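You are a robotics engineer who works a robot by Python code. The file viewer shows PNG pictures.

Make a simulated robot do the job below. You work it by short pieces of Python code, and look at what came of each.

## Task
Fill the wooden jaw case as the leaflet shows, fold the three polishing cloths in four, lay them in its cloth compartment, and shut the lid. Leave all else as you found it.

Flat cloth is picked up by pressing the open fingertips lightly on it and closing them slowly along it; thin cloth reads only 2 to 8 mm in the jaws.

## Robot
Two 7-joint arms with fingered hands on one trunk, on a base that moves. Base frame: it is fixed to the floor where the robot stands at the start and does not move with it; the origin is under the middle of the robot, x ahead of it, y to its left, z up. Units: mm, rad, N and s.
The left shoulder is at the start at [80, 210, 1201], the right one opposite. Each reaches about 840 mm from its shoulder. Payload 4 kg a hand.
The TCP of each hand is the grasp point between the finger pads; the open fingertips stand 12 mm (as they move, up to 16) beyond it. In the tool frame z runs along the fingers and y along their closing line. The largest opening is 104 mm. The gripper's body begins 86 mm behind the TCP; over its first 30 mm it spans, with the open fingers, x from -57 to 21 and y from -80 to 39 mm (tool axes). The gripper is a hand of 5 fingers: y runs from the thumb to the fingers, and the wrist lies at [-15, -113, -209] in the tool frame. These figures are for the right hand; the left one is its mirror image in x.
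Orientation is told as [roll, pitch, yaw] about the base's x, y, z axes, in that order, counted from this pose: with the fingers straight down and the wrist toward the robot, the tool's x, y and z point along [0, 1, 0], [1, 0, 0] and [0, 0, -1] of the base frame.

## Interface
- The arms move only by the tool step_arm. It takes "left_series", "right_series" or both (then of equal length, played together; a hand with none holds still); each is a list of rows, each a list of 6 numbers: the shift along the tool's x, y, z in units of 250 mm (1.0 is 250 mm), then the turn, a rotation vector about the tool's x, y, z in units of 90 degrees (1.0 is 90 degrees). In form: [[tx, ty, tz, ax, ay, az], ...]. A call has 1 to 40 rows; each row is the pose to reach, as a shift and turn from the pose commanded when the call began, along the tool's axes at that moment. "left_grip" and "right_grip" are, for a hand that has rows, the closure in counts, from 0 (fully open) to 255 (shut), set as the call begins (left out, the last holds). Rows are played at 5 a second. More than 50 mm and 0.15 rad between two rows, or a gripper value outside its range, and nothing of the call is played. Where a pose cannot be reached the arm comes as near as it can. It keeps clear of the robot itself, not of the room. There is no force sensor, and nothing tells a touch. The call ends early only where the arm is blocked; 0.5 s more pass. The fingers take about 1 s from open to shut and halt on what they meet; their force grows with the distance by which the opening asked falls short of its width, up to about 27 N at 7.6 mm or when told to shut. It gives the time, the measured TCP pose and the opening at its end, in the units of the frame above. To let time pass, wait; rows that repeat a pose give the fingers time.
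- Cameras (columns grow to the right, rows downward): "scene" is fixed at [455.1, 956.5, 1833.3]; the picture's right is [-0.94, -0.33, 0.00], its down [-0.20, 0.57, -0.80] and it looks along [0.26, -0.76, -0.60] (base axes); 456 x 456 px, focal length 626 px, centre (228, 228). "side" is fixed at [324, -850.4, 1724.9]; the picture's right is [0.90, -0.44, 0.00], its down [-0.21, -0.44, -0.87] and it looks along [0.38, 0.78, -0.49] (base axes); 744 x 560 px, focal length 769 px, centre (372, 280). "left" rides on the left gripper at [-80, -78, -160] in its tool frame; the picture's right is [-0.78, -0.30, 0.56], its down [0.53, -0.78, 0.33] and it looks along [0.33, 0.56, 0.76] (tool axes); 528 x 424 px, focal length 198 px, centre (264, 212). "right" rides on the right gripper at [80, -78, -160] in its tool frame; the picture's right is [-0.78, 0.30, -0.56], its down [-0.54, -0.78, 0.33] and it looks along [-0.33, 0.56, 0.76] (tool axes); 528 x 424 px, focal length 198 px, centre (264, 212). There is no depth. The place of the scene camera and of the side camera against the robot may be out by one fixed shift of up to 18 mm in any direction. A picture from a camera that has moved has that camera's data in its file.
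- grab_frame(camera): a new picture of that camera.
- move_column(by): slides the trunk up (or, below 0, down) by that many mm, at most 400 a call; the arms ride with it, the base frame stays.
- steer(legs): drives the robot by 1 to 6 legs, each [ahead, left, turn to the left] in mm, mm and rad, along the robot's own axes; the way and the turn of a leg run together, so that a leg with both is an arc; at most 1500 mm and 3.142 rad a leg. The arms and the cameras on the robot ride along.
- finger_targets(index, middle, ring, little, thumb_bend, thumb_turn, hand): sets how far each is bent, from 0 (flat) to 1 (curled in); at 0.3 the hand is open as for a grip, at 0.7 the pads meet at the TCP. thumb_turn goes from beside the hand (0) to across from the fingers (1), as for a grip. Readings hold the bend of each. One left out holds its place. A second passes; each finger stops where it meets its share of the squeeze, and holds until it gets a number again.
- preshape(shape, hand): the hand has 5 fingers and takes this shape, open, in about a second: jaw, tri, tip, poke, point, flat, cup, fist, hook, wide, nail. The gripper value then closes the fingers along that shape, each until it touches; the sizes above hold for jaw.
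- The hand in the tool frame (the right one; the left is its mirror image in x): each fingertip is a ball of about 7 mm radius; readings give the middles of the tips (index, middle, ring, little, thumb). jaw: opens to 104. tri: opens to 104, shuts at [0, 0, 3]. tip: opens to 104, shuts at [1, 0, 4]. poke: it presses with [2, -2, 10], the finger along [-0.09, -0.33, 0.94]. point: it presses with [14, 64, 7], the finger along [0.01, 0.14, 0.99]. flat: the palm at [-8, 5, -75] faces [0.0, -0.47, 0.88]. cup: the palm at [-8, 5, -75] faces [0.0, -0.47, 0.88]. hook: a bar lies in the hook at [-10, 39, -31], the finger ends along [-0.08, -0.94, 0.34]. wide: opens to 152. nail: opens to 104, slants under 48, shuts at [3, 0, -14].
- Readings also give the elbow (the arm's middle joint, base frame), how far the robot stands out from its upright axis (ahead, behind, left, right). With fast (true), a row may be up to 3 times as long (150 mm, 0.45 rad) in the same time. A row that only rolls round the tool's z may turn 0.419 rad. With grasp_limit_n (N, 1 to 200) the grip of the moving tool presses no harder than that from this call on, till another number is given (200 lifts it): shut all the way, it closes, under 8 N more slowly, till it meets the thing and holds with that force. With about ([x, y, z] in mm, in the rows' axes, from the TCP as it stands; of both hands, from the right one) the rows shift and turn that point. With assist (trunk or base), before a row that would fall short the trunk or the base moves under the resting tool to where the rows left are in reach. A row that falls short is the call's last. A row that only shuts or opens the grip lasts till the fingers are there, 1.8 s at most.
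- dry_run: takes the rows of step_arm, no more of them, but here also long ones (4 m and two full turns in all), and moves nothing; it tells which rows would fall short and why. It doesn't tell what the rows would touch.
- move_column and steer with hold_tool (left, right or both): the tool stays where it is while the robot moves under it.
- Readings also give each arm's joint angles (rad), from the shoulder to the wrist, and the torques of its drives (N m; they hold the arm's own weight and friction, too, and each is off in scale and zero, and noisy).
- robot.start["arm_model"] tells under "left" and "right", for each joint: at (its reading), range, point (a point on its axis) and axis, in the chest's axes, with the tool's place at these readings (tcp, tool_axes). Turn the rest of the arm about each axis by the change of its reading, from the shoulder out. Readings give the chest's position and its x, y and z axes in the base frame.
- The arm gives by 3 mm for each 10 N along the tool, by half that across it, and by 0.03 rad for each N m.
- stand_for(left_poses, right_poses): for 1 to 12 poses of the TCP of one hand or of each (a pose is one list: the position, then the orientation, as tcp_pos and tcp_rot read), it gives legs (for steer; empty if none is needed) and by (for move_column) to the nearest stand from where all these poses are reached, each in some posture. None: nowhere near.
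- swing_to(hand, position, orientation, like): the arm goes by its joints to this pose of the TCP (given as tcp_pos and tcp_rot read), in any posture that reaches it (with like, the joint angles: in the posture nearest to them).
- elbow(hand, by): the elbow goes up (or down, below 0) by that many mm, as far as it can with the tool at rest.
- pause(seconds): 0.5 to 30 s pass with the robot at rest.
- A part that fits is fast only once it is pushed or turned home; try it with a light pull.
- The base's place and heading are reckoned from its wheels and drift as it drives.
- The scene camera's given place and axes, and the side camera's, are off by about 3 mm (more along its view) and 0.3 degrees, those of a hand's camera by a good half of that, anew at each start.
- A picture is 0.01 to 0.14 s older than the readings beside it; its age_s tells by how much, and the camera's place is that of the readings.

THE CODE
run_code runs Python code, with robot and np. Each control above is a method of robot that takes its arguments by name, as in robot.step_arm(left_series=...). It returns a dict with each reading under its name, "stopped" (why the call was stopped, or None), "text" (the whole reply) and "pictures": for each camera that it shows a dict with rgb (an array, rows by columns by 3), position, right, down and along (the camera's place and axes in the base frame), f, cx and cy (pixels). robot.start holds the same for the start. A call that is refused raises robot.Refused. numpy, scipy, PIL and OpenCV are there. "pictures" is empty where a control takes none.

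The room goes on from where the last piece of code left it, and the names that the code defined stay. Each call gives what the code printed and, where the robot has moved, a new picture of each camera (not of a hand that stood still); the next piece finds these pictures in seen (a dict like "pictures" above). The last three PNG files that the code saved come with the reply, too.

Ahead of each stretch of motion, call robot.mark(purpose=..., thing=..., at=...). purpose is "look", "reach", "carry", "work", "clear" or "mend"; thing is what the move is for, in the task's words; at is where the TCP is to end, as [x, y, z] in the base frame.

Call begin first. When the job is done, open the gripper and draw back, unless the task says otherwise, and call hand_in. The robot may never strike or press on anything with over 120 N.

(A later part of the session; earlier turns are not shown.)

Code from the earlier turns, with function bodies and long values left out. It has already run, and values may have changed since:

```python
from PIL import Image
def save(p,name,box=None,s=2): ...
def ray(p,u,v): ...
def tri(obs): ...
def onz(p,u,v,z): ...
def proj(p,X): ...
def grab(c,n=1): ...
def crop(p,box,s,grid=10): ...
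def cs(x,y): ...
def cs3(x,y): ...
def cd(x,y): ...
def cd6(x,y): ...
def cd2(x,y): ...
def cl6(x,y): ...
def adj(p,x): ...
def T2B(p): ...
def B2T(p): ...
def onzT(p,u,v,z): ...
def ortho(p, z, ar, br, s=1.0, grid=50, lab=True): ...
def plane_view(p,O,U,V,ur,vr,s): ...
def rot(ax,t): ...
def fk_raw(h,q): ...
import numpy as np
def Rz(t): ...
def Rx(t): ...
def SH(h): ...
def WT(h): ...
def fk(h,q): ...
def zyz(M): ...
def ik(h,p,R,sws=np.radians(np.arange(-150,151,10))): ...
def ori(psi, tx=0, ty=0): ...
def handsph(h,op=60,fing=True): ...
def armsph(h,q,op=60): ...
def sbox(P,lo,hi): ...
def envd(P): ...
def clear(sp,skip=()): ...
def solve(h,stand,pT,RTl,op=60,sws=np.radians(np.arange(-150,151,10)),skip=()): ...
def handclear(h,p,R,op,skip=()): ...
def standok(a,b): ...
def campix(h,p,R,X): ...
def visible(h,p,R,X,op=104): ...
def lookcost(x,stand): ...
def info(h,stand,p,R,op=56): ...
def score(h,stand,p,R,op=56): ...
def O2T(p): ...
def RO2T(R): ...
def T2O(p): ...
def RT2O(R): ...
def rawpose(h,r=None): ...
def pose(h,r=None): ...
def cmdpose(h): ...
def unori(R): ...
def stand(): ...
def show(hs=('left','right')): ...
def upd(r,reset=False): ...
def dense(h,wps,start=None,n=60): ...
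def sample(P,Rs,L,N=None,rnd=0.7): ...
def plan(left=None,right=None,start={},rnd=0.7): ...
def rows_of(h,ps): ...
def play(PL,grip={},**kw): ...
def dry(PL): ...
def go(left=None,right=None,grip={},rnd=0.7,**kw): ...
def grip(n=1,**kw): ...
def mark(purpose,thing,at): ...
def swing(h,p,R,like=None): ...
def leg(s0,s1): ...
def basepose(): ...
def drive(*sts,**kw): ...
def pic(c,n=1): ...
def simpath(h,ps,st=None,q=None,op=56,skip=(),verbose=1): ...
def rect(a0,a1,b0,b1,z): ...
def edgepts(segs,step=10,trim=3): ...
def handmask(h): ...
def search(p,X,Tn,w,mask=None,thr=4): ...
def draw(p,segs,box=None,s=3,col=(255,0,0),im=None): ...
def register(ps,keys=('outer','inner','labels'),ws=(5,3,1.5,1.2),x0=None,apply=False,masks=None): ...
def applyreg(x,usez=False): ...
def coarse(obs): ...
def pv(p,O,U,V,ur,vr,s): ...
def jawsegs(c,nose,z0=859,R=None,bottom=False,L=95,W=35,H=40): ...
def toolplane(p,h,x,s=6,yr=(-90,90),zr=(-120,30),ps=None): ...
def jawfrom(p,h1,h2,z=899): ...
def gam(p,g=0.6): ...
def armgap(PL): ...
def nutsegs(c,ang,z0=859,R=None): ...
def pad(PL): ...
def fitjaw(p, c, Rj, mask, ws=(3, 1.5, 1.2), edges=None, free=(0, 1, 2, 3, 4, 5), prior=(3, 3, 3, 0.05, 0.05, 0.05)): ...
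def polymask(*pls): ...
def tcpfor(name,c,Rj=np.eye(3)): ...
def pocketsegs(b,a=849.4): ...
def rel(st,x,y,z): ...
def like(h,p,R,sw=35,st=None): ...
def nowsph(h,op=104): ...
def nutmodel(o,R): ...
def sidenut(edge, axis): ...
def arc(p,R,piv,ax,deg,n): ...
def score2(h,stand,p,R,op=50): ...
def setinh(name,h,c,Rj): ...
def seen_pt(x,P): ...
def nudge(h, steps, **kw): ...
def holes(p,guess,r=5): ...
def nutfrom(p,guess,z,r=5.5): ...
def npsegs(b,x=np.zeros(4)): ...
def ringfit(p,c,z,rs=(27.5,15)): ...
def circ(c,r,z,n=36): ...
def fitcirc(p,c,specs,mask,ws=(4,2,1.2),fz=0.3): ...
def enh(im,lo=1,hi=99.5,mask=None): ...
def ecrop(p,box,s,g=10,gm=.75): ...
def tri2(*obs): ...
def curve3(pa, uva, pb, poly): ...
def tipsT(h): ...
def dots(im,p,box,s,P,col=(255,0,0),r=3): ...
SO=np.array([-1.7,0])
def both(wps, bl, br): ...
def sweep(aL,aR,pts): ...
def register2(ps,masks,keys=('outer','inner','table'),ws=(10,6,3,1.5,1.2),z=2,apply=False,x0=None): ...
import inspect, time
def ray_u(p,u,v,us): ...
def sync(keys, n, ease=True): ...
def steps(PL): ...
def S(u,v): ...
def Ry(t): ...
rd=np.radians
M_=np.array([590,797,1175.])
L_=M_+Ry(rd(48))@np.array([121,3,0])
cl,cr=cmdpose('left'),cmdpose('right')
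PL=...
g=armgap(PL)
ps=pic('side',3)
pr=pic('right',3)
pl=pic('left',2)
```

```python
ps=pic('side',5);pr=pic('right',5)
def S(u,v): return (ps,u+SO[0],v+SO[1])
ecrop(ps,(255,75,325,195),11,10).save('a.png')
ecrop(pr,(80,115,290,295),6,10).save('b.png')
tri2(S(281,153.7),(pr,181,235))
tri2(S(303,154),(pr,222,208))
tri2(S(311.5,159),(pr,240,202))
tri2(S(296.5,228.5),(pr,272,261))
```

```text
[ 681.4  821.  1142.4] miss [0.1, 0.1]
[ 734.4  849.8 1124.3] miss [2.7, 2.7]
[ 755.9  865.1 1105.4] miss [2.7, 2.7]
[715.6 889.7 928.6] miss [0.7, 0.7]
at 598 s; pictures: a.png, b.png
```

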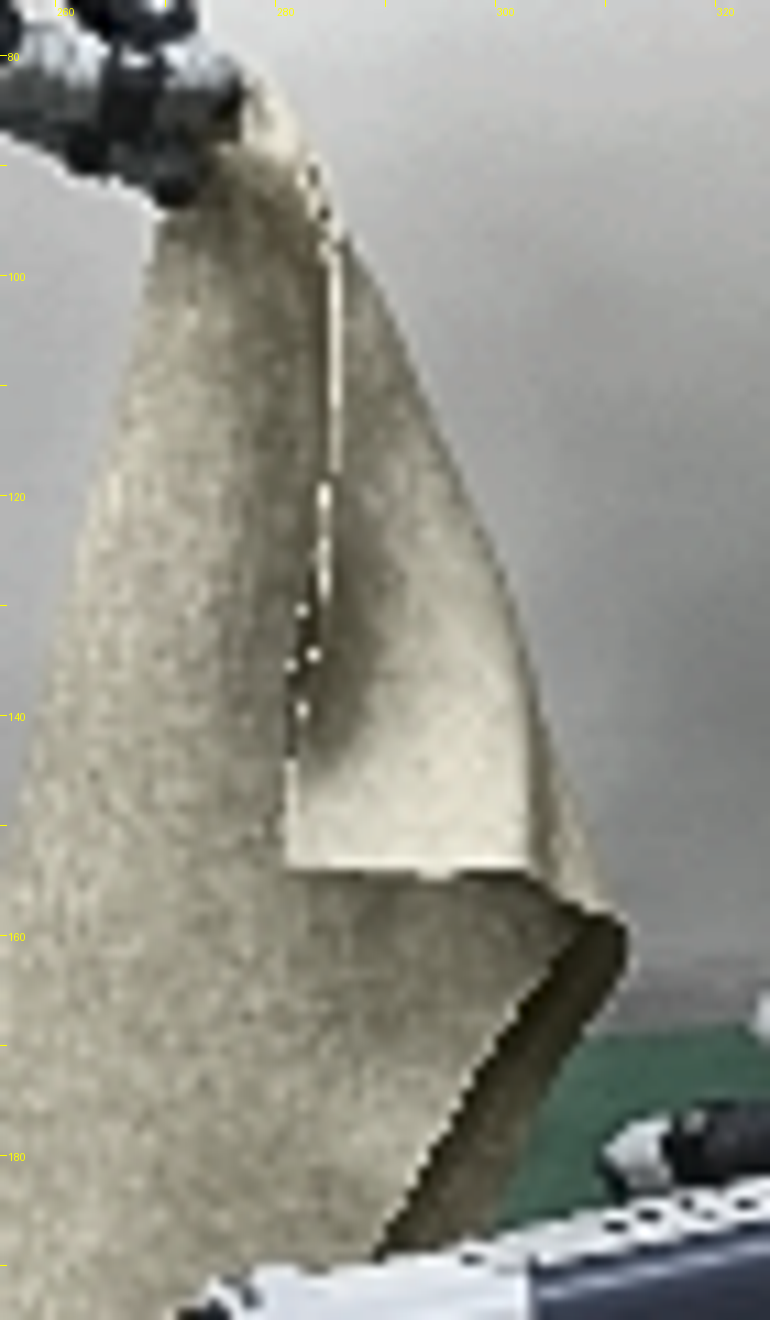

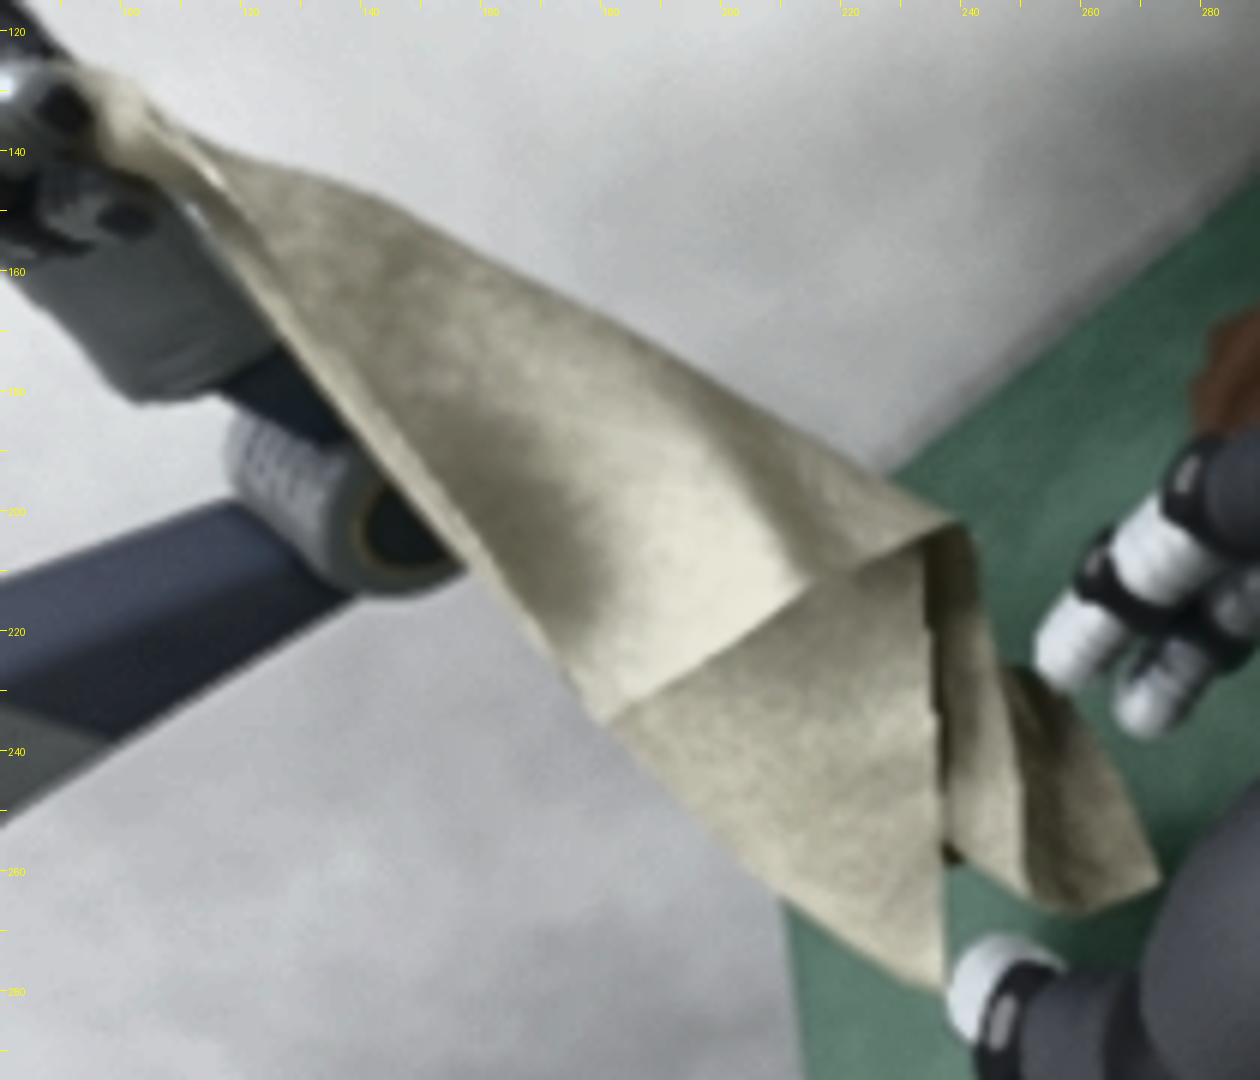

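```python
cl,cr=cmdpose('left'),cmdpose('right')
PL=sync({'left':[cl,((750,885,1275),ori(-90,16,60))],
         'right':[cr,((800,745,1135),ori(25,0,68)),((806,775,1150),ori(0,0,66))]},14)
steps(PL);print(armgap(PL))
for h in PL: simpath(h,PL[h],op=40)
```

```text
left max mm 6.2 max rad 0.09
right max mm 7.5 max rad 0.078
[192, 191, 189, 188, 186, 183, 176, 167, 159, 151, 143, 136, 131, 127]
left rows 14 clear (188.3, 'wall2', 35, 6) margin (0.39, 6, 0) end sw 63 [ 0.45  1.6  -0.86  1.78  0.95 -1.49 -0.66]
right rows 14 clear (126.5, 'lid', 28, 0) margin (0.39, 6, 0) end sw 72 [ 0.8   1.36 -1.34  1.49  1.72 -0.58  0.91]
at 598 s; pictures: none, as the robot has not moved
```

```python
PL=sync({'left':[cl,((750,885,1275),ori(-90,16,60))],
         'right':[cr,((795,745,1135),ori(25,0,68)),((804,770,1150),ori(0,0,66))]},13)
mark('reach','cream polishing cloth, both corners of the hem',(805,868,1155))
play(PL,{'right':150});show();time.sleep(3.5)
ps=pic('side',4);pr=pic('right',4);pl=pic('left',2)
ecrop(ps,(250,50,400,260),6,10).save('a.png')
ecrop(pr,(60,60,320,330),4,10).save('b.png')
Image.fromarray(gam(pl,.75)['rgb']).resize((1056,848),Image.BICUBIC).save('c.png')
```

```text
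left joints allow a turn about the tool's z of: [1.396, -4.363] | right joints allow a turn about the tool's z of: [2.094, -2.094]
t 600.7 stopped None stand [ 199.1  812.7    0.7 1220.4]
left [ 749.1  885.6 1274.9] [-90.   16.   60.3] open 0.3 tri q [0.45, 1.599, -0.845, 1.787, 0.946, -1.501, -0.665] elb [ 534. 1175. 1214.]
right [ 801.9  768.  1151.1] [-0.4  0.4 66.1] open 43.6 tri q [0.822, 1.379, -1.353, 1.511, 1.756, -0.574, 0.901] elb [ 464.  376. 1157.]
at 603 s; pictures: scene, right, left, side, a.png, b.png, c.png
```

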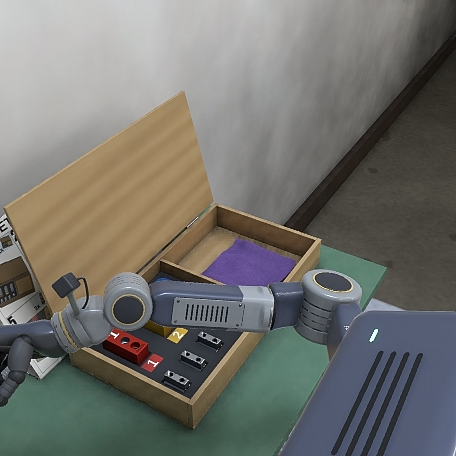

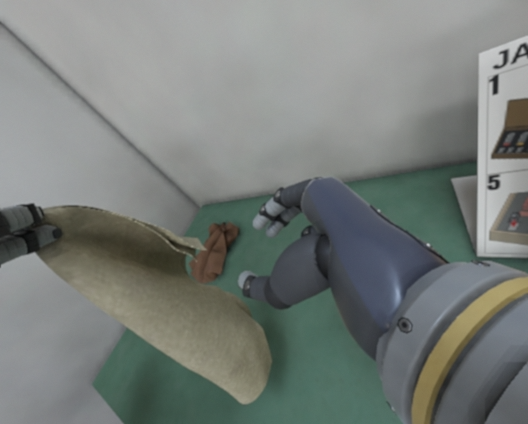

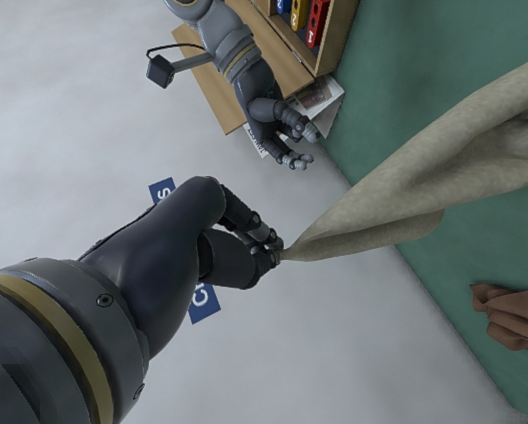

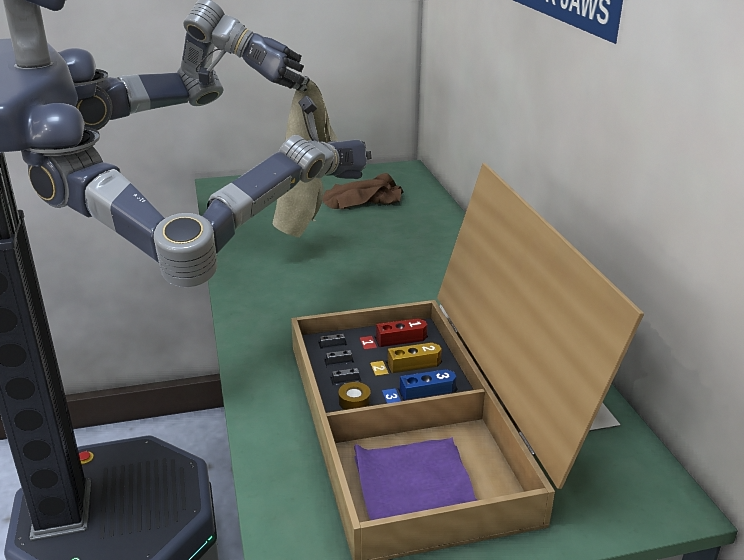

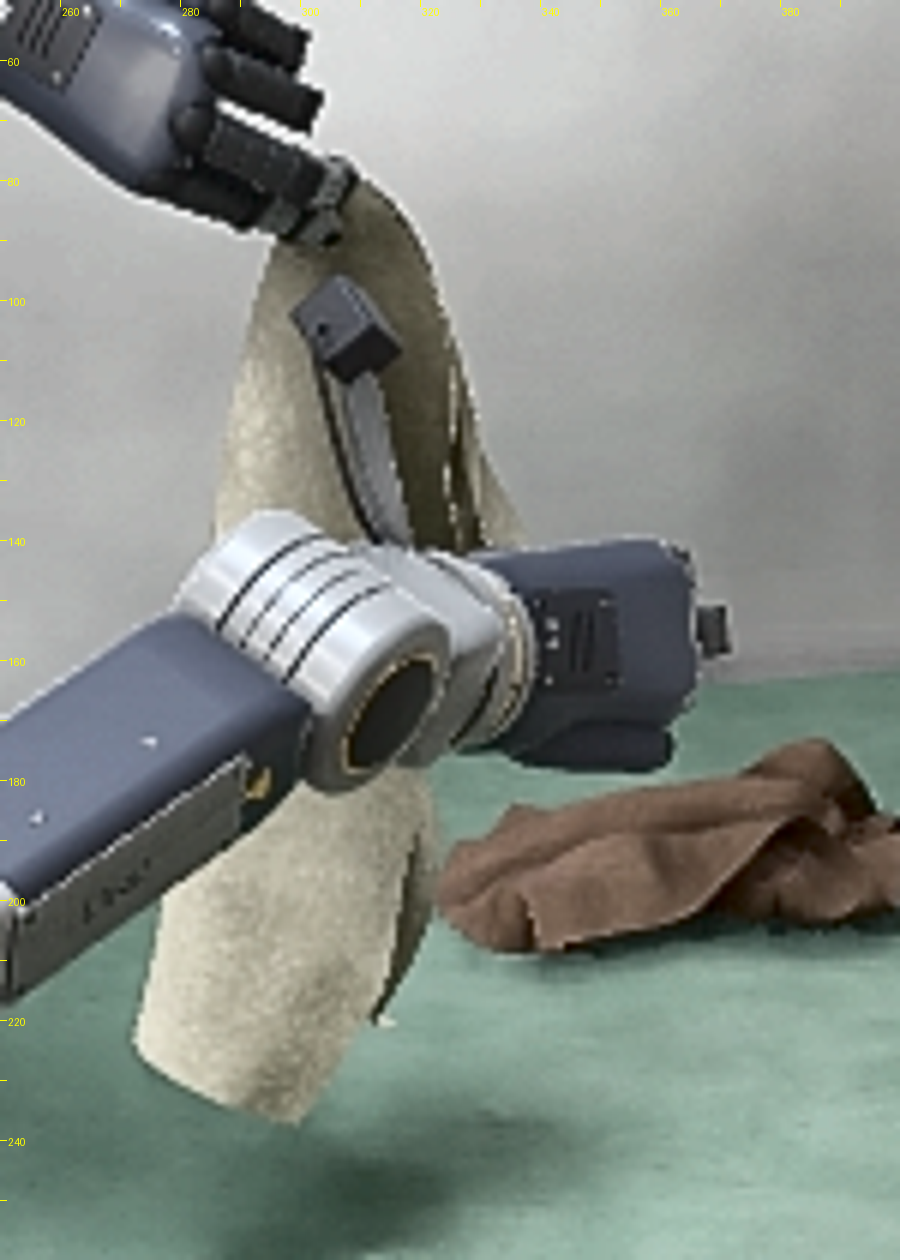

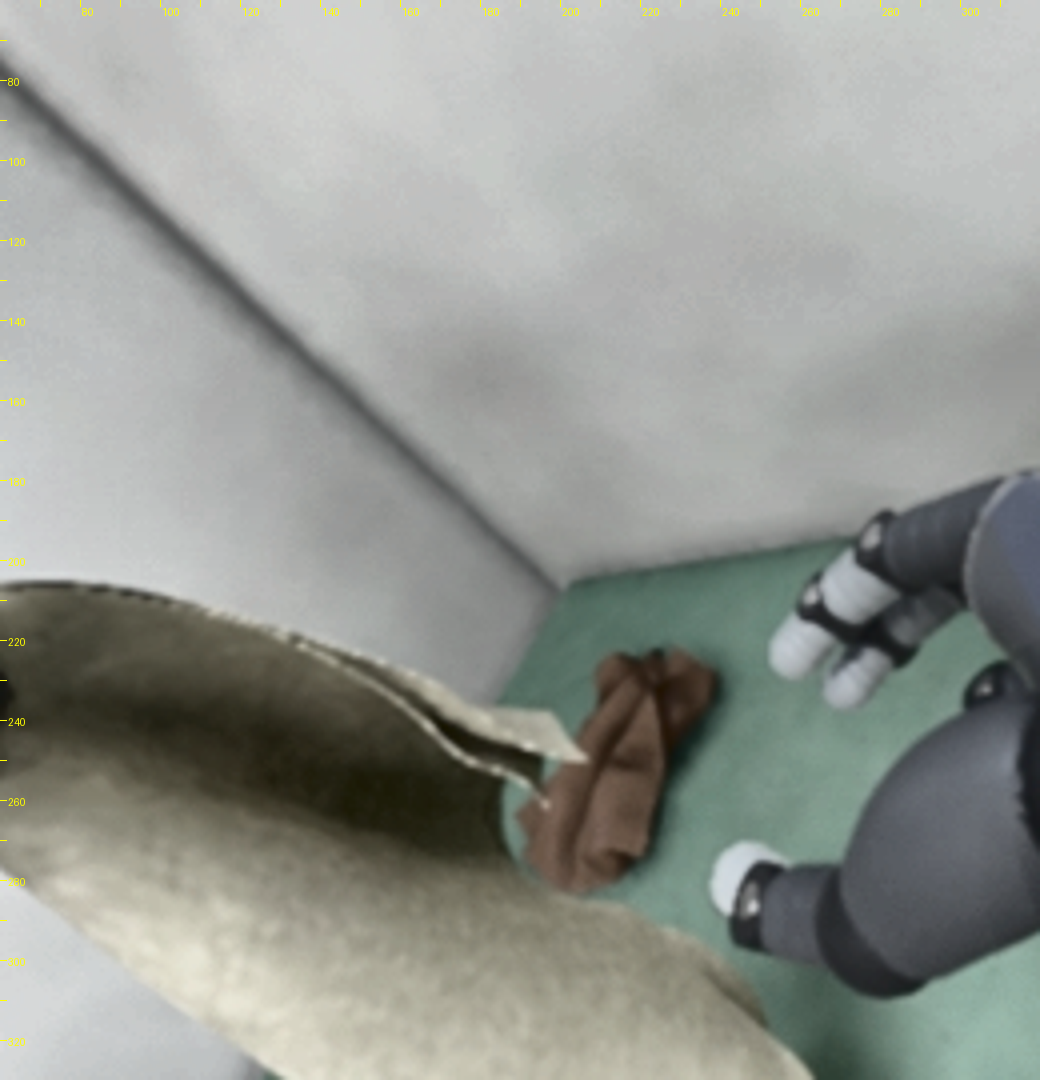

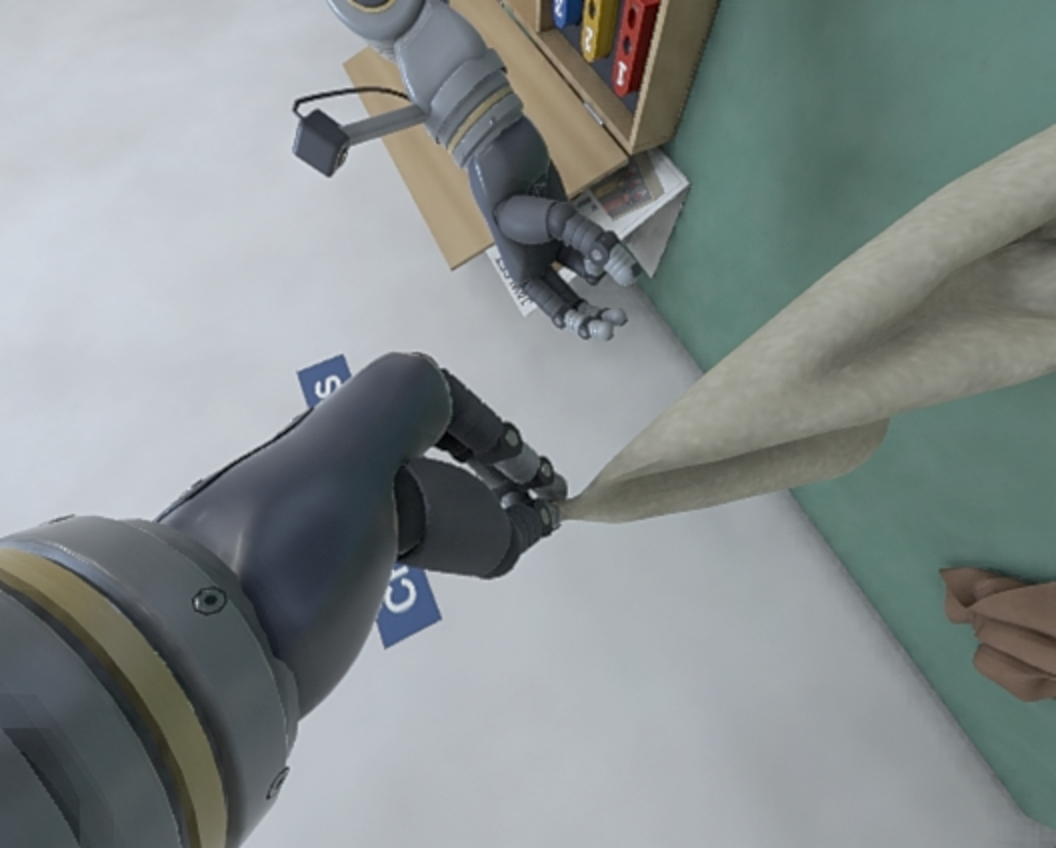

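```python
for z in (1135,1143,1150,1160):print(z,onzT(pr,206,250,z),onzT(pr,197,262,z))
for u,v,us in [(206,250,331),(197,262,326),(182,244,329.5),(178,251,325.5),(160,231,328),(160,236,325.3)]:print((u,v),ray_u(pr,u,v,us))
ecrop(ps,(310,100,345,150),20,5).save('a.png')
ecrop(pr,(140,215,220,290),14,10).save('b.png')
```

```text
1135 [ 807.6  866.5 1135. ] [ 790.1  871.7 1135. ]
1143 [ 803.2  855.4 1143. ] [ 786.8  860.5 1143. ]
1150 [ 799.5  845.8 1150. ] [ 783.8  850.6 1150. ]
1160 [ 794.1  832.  1160. ] [ 779.5  836.4 1160. ]
(206, 250) (array([ 794.,  831., 1161.]), array([329., 140.]), np.float64(228.5))
(197, 262) (array([ 789.,  869., 1137.]), array([324., 145.]), np.float64(270.0))
(182, 244) (array([ 799.,  877., 1163.]), array([328., 132.]), np.float64(266.0))
(178, 251) (array([ 791.,  881., 1161.]), array([324., 133.]), np.float64(268.0))
(160, 231) (array([ 797.,  876., 1196.]), array([326., 118.]), np.float64(250.5))
(160, 236) (array([ 788.,  862., 1198.]), array([324., 119.]), np.float64(235.0))
at 603 s; pictures: a.png, b.png
```

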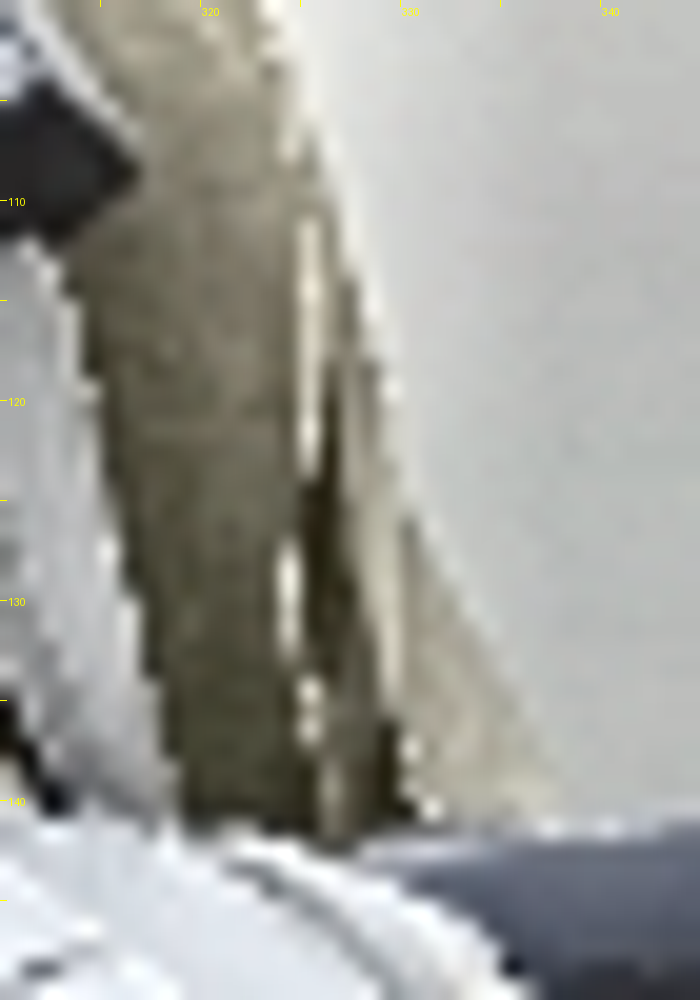

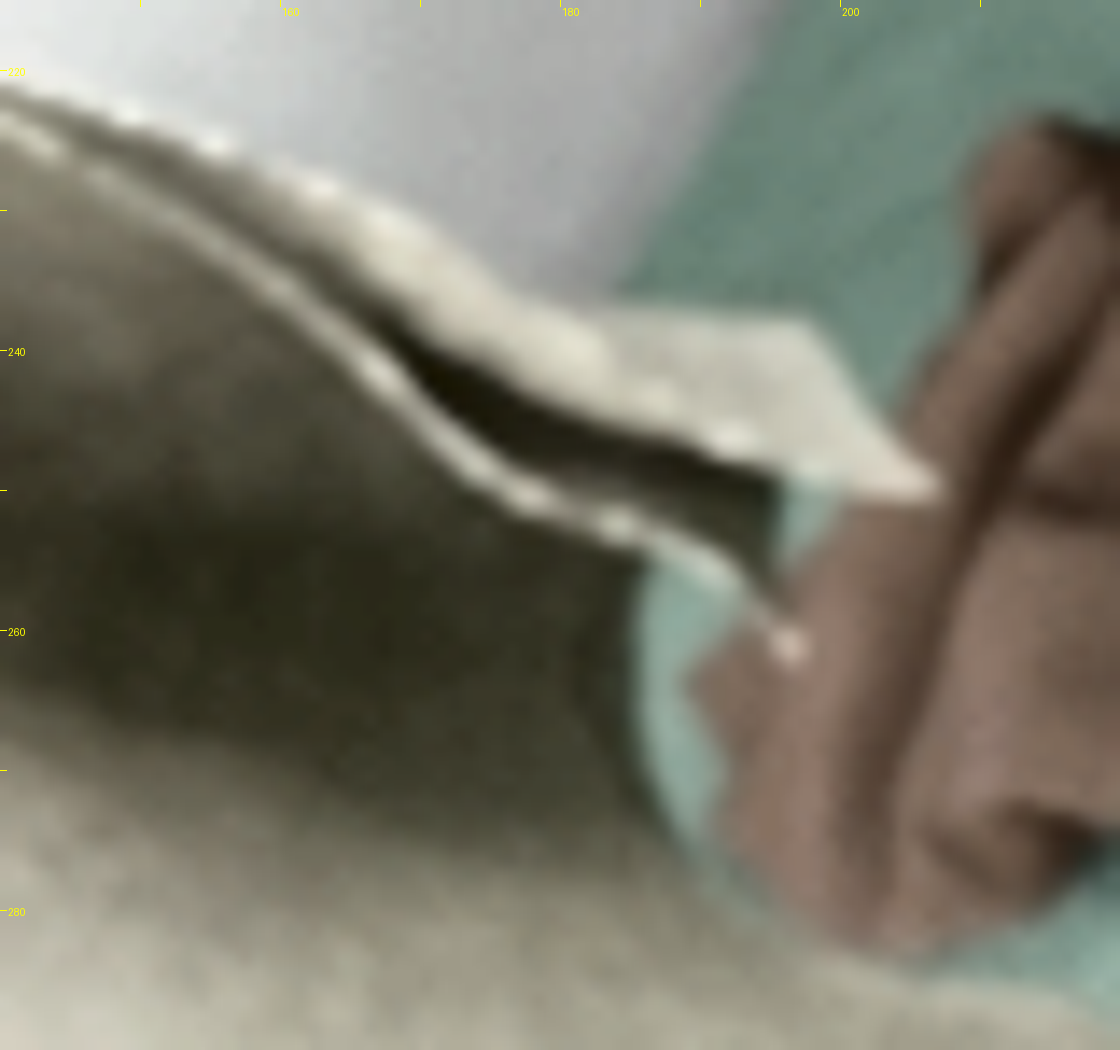

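```python
Rr=ori(0,0,70)
PL=plan(right=[((799,835,1160),Rr,.4),((797,880,1157),Rr,.2)])
print(armgap(PL))
play(PL);show();time.sleep(2)
ps=pic('side',3);pr=pic('right',4);pl=pic('left',2)
ecrop(pr,(150,150,340,330),6,10).save('b.png')
ecrop(pl,(270,120,470,290),6,10).save('c.png')
print(tipsT('right').round(0))
```

```text
[128, 118, 108, 99, 91, 83, 75, 68, 60, 53, 50]
right joints allow a turn about the tool's z of: [2.269, -0.175]
t 605.6 stopped None stand [ 199.2  813.1    0.7 1220.5]
left [ 749.   886.1 1275.2] [-89.7  16.2  60.2] open 0.3 tri q [0.447, 1.602, -0.846, 1.787, 0.941, -1.506, -0.658] elb [ 534. 1168. 1219.]
right [ 795.9  879.9 1158.9] [ 0.1  0.2 69.8] open 43.6 tri q [0.581, 1.487, -1.492, 1.513, 1.377, -0.351, 1.461] elb [ 518.  424. 1194.]
[[ 824.  887. 1165.]
 [ 825.  881. 1149.]
 [ 788.  818. 1155.]
 [ 787.  809. 1146.]
 [ 766.  883. 1158.]]
at 606 s; pictures: scene, right, side, b.png, c.png
```

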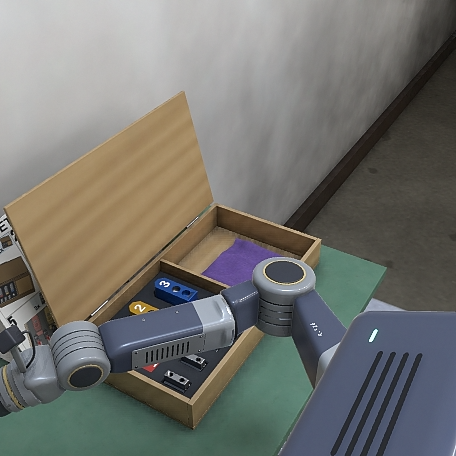

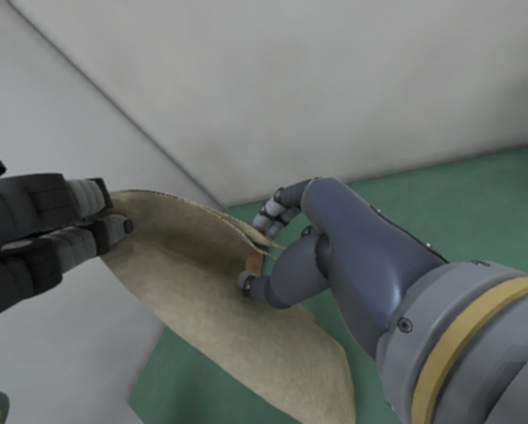

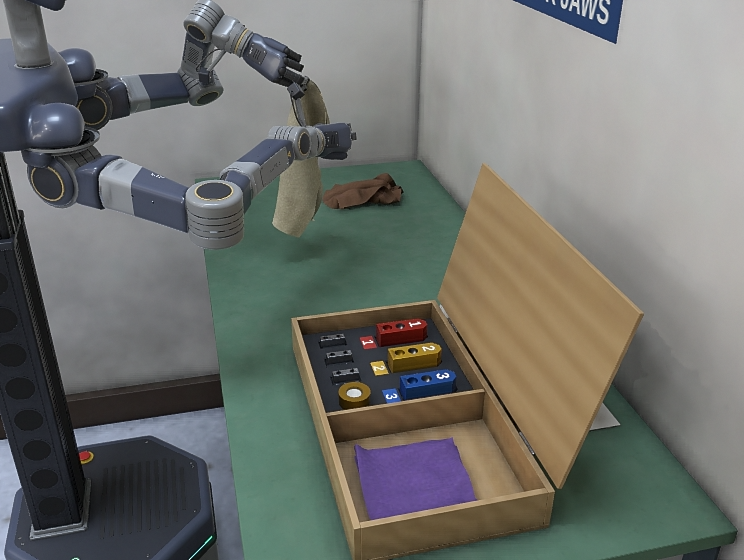

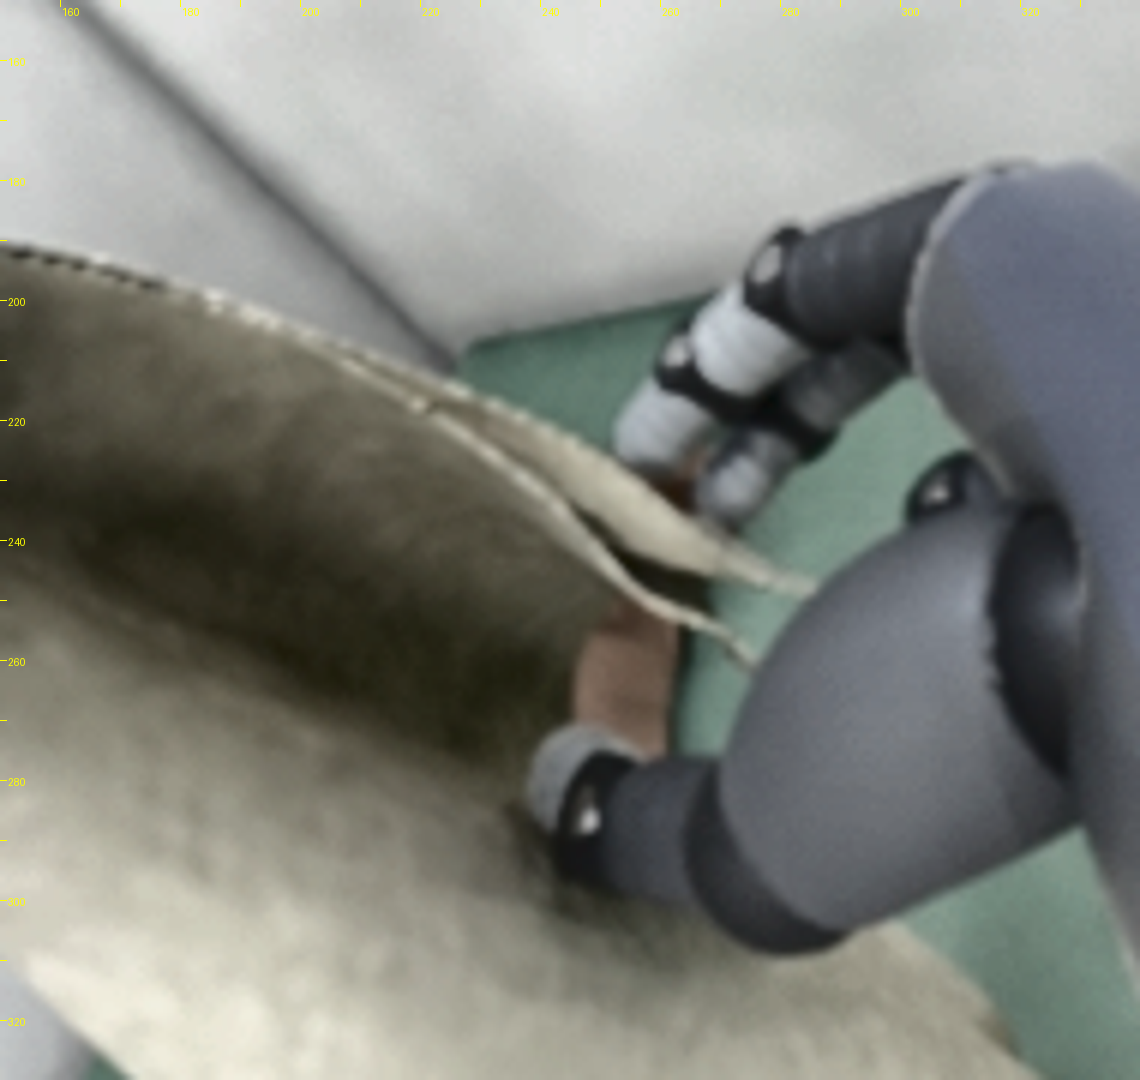

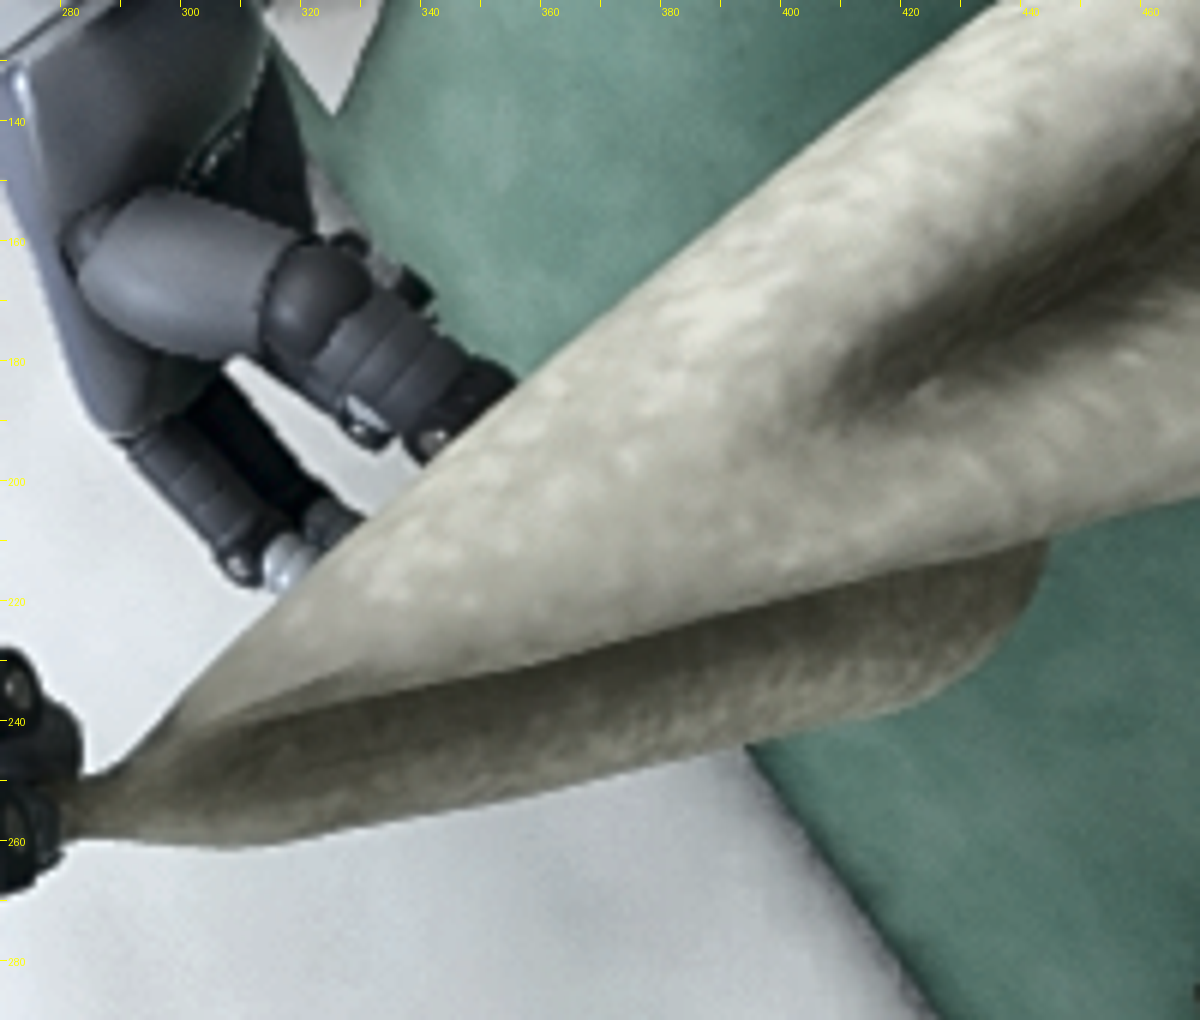

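```python
for z in (1130,1135,1143,1150):print(z,onzT(pr,277,261.5,z),onzT(pr,287,249,z),onzT(pr,260,251,z+20),onzT(pr,262,243,z+20))
```

```text
1130 [ 796.8  876.6 1130. ] [ 811.6  868.4 1130. ] [ 797.9  885.8 1150. ] [ 807.4  887.  1150. ]
1135 [ 794.3  872.8 1135. ] [ 808.6  864.8 1135. ] [ 795.1  881.1 1155. ] [ 804.2  882.2 1155. ]
1143 [ 790.4  866.6 1143. ] [ 803.9  859.1 1143. ] [ 790.5  873.6 1163. ] [ 799.   874.6 1163. ]
1150 [ 786.9  861.3 1150. ] [ 799.8  854.2 1150. ] [ 786.5  867.1 1170. ] [ 794.6  868.  1170. ]
at 606 s; pictures: none, as the robot has not moved
```

```python
go(right=[((798,894,1151),Rr,.06)],grip={'right':200});time.sleep(1.5)
pr=pic('right',4)
ecrop(pr,(170,170,330,320),7,10).save('b.png')
print(tipsT('right').round(0))
```

```text
right joints allow a turn about the tool's z of: [2.269, -0.175]
t 608.8 stopped None stand [ 199.3  813.1    0.7 1220.5]
right [ 797.9  895.2 1152.6] [ 0.1  0.2 69.8] open 22.4 tri q [0.538, 1.466, -1.491, 1.492, 1.292, -0.353, 1.527] elb [ 527.  438. 1187.]
[[ 816.  902. 1160.]
 [ 815.  896. 1142.]
 [ 791.  835. 1148.]
 [ 790.  824. 1139.]
 [ 779.  898. 1151.]]
at 609 s; pictures: scene, right, side, b.png
```

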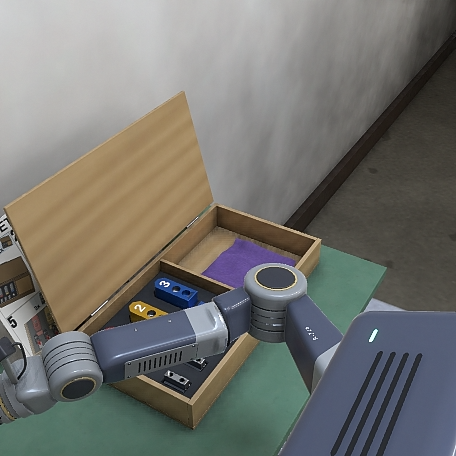

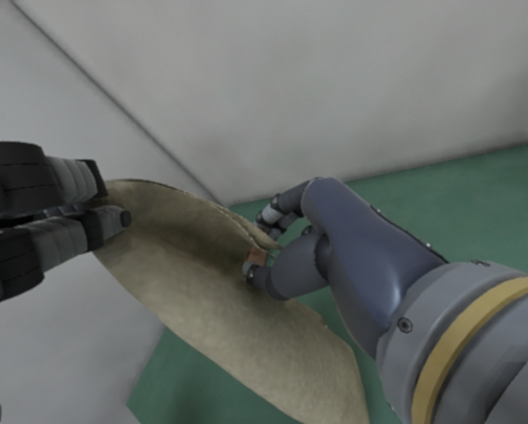

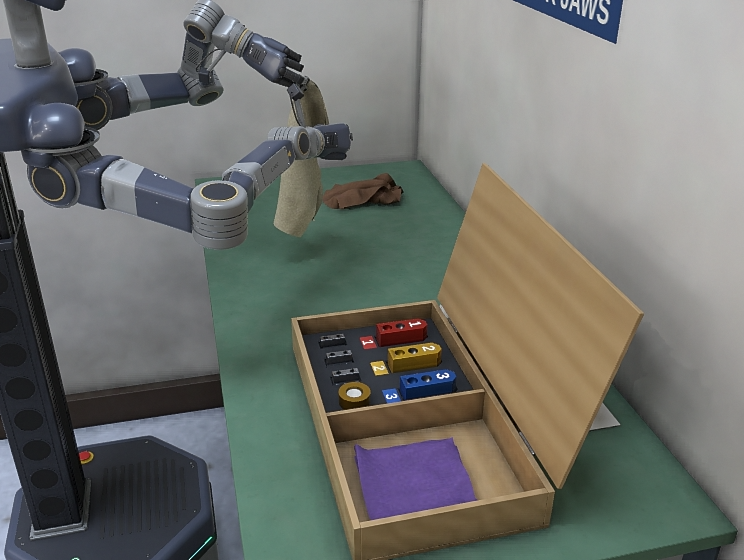

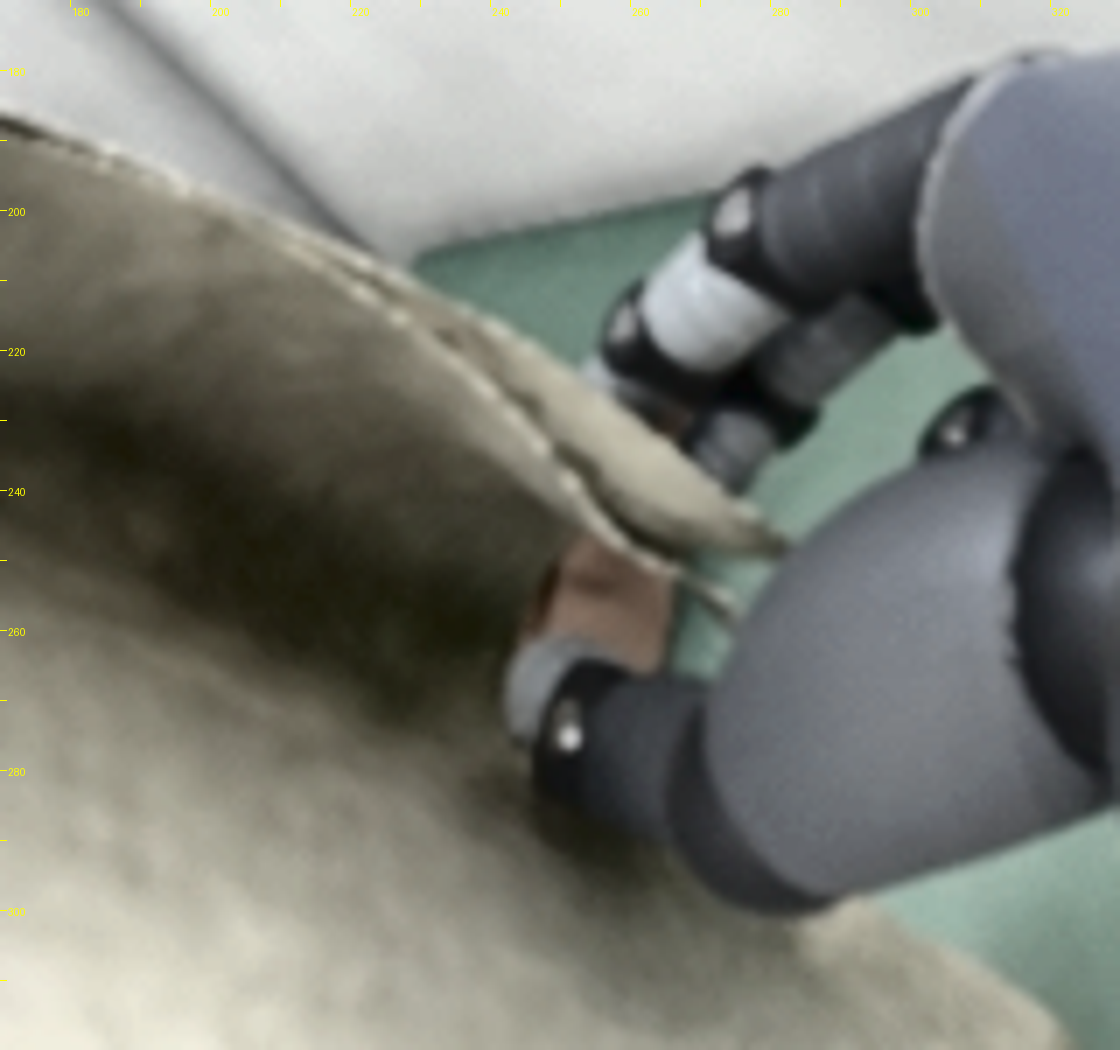

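```python
Rr=ori(26,0,72)
PL=plan(right=[((804,900,1153),Rr,.5)]);print(armgap(PL));simpath('right',PL['right'],op=20)
play(PL);time.sleep(2)
pr=pic('right',4);ps=pic('side',3);pl=pic('left',2)
ecrop(pr,(170,170,330,320),7,10).save('b.png')
ecrop(ps,(290,100,380,180),10,10).save('a.png')
print(tipsT('right').round(0))
```

```text
[38, 40, 42, 45, 49, 54, 59, 63, 65]
right rows 9 clear (157.0, 'case', 35, 6) margin (0.69, 2, 0) end sw 57 [ 0.3   1.29 -1.06  0.96  2.11 -0.94  0.29]
right joints allow a turn about the tool's z of: [1.396, -1.047]
[[ 818.  914. 1161.]
 [ 820.  910. 1144.]
 [ 823.  843. 1148.]
 [ 828.  833. 1138.]
 [ 786.  895. 1153.]]
at 616 s; pictures: scene, right, side, b.png, a.png
```

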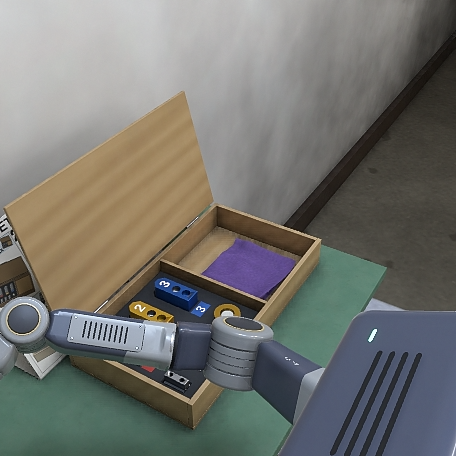

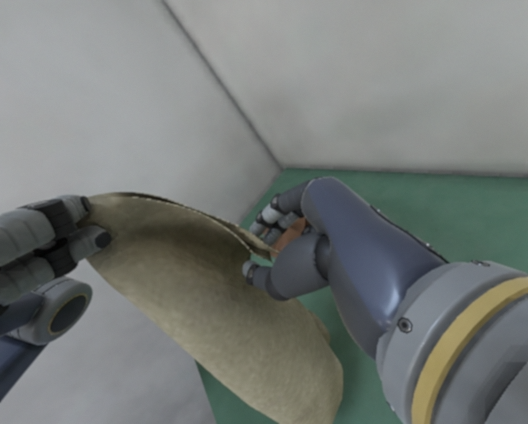

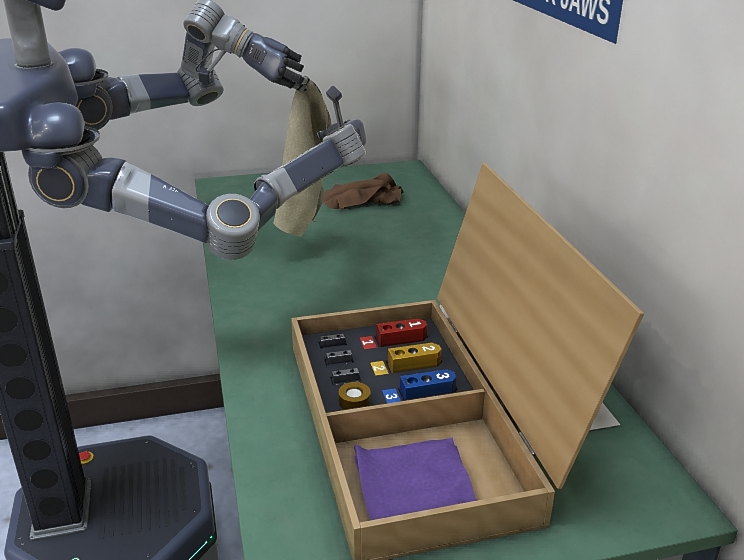

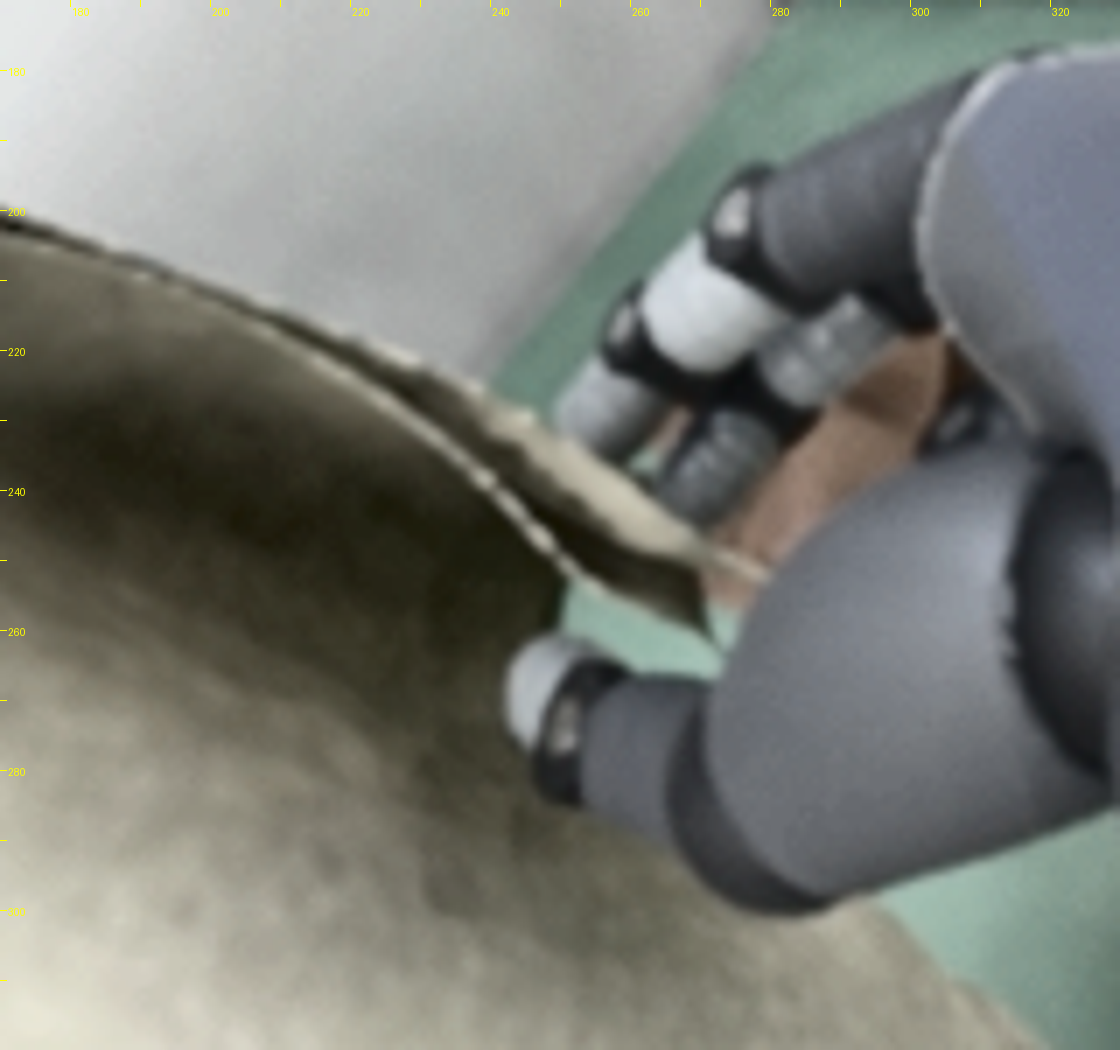

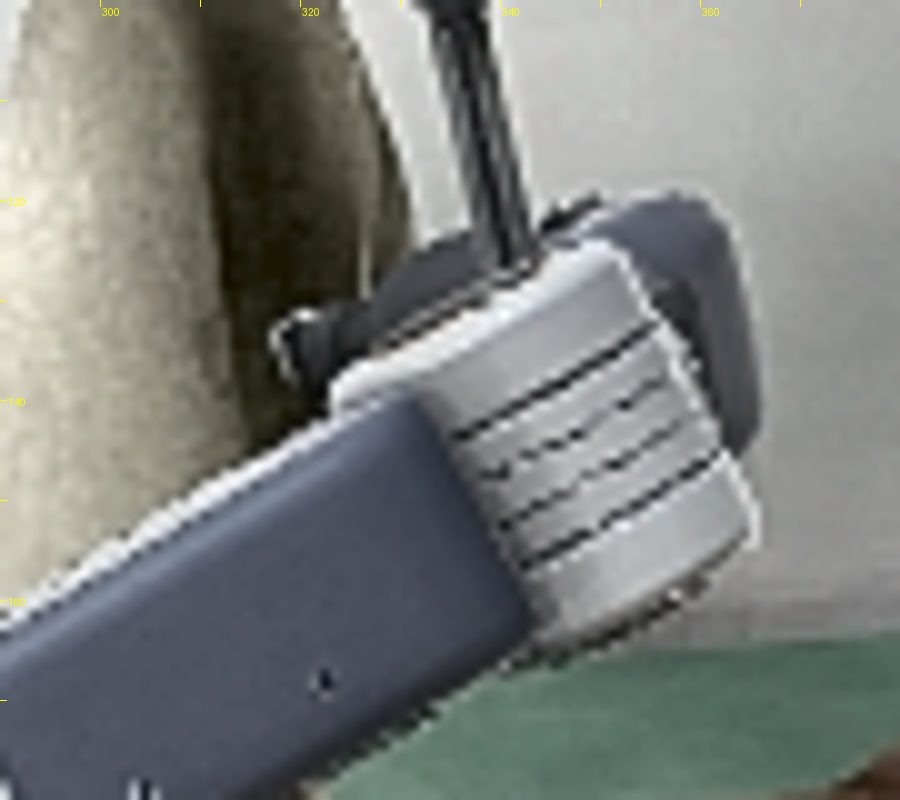

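```python
p,R=pose('right')
for u,v,us in [(215,221,326.7),(230,231,326.5),(243,243,326.5),(252,253,326.5),(262,257,328),(272,262,330)]:
    x=ray_u(pr,u,v,us);print((u,v),x,((x[0]-p)@R).round(0))
print(proj(pr,T2B(p[None])),proj(ps,T2B(tipsT('right')[[0,1,4]])).round(1))
```

```text
(215, 221) (array([ 797.,  890., 1214.]), array([325., 108.]), np.float64(154.0)) [ 55. -11. -24.]
(230, 231) (array([ 800.,  910., 1187.]), array([325., 117.]), np.float64(184.0)) [34.  1. -0.]
(243, 243) (array([ 799.,  908., 1169.]), array([325., 126.]), np.float64(192.0)) [17. -1.  4.]
(252, 253) (array([ 797.,  897., 1161.]), array([325., 130.]), np.float64(188.0)) [ 6. -7. -2.]
(262, 257) (array([ 800.,  898., 1148.]), array([326., 136.]), np.float64(197.0)) [-6. -4.  2.]
(272, 262) (array([ 801.,  880., 1150.]), array([328., 137.]), np.float64(183.0)) [ -9. -11. -15.]
[[259.229 249.386]] [[332.5 127.3]
 [334.1 134.9]
 [320.3 134.4]]
at 616 s; pictures: none, as the robot has not moved
```

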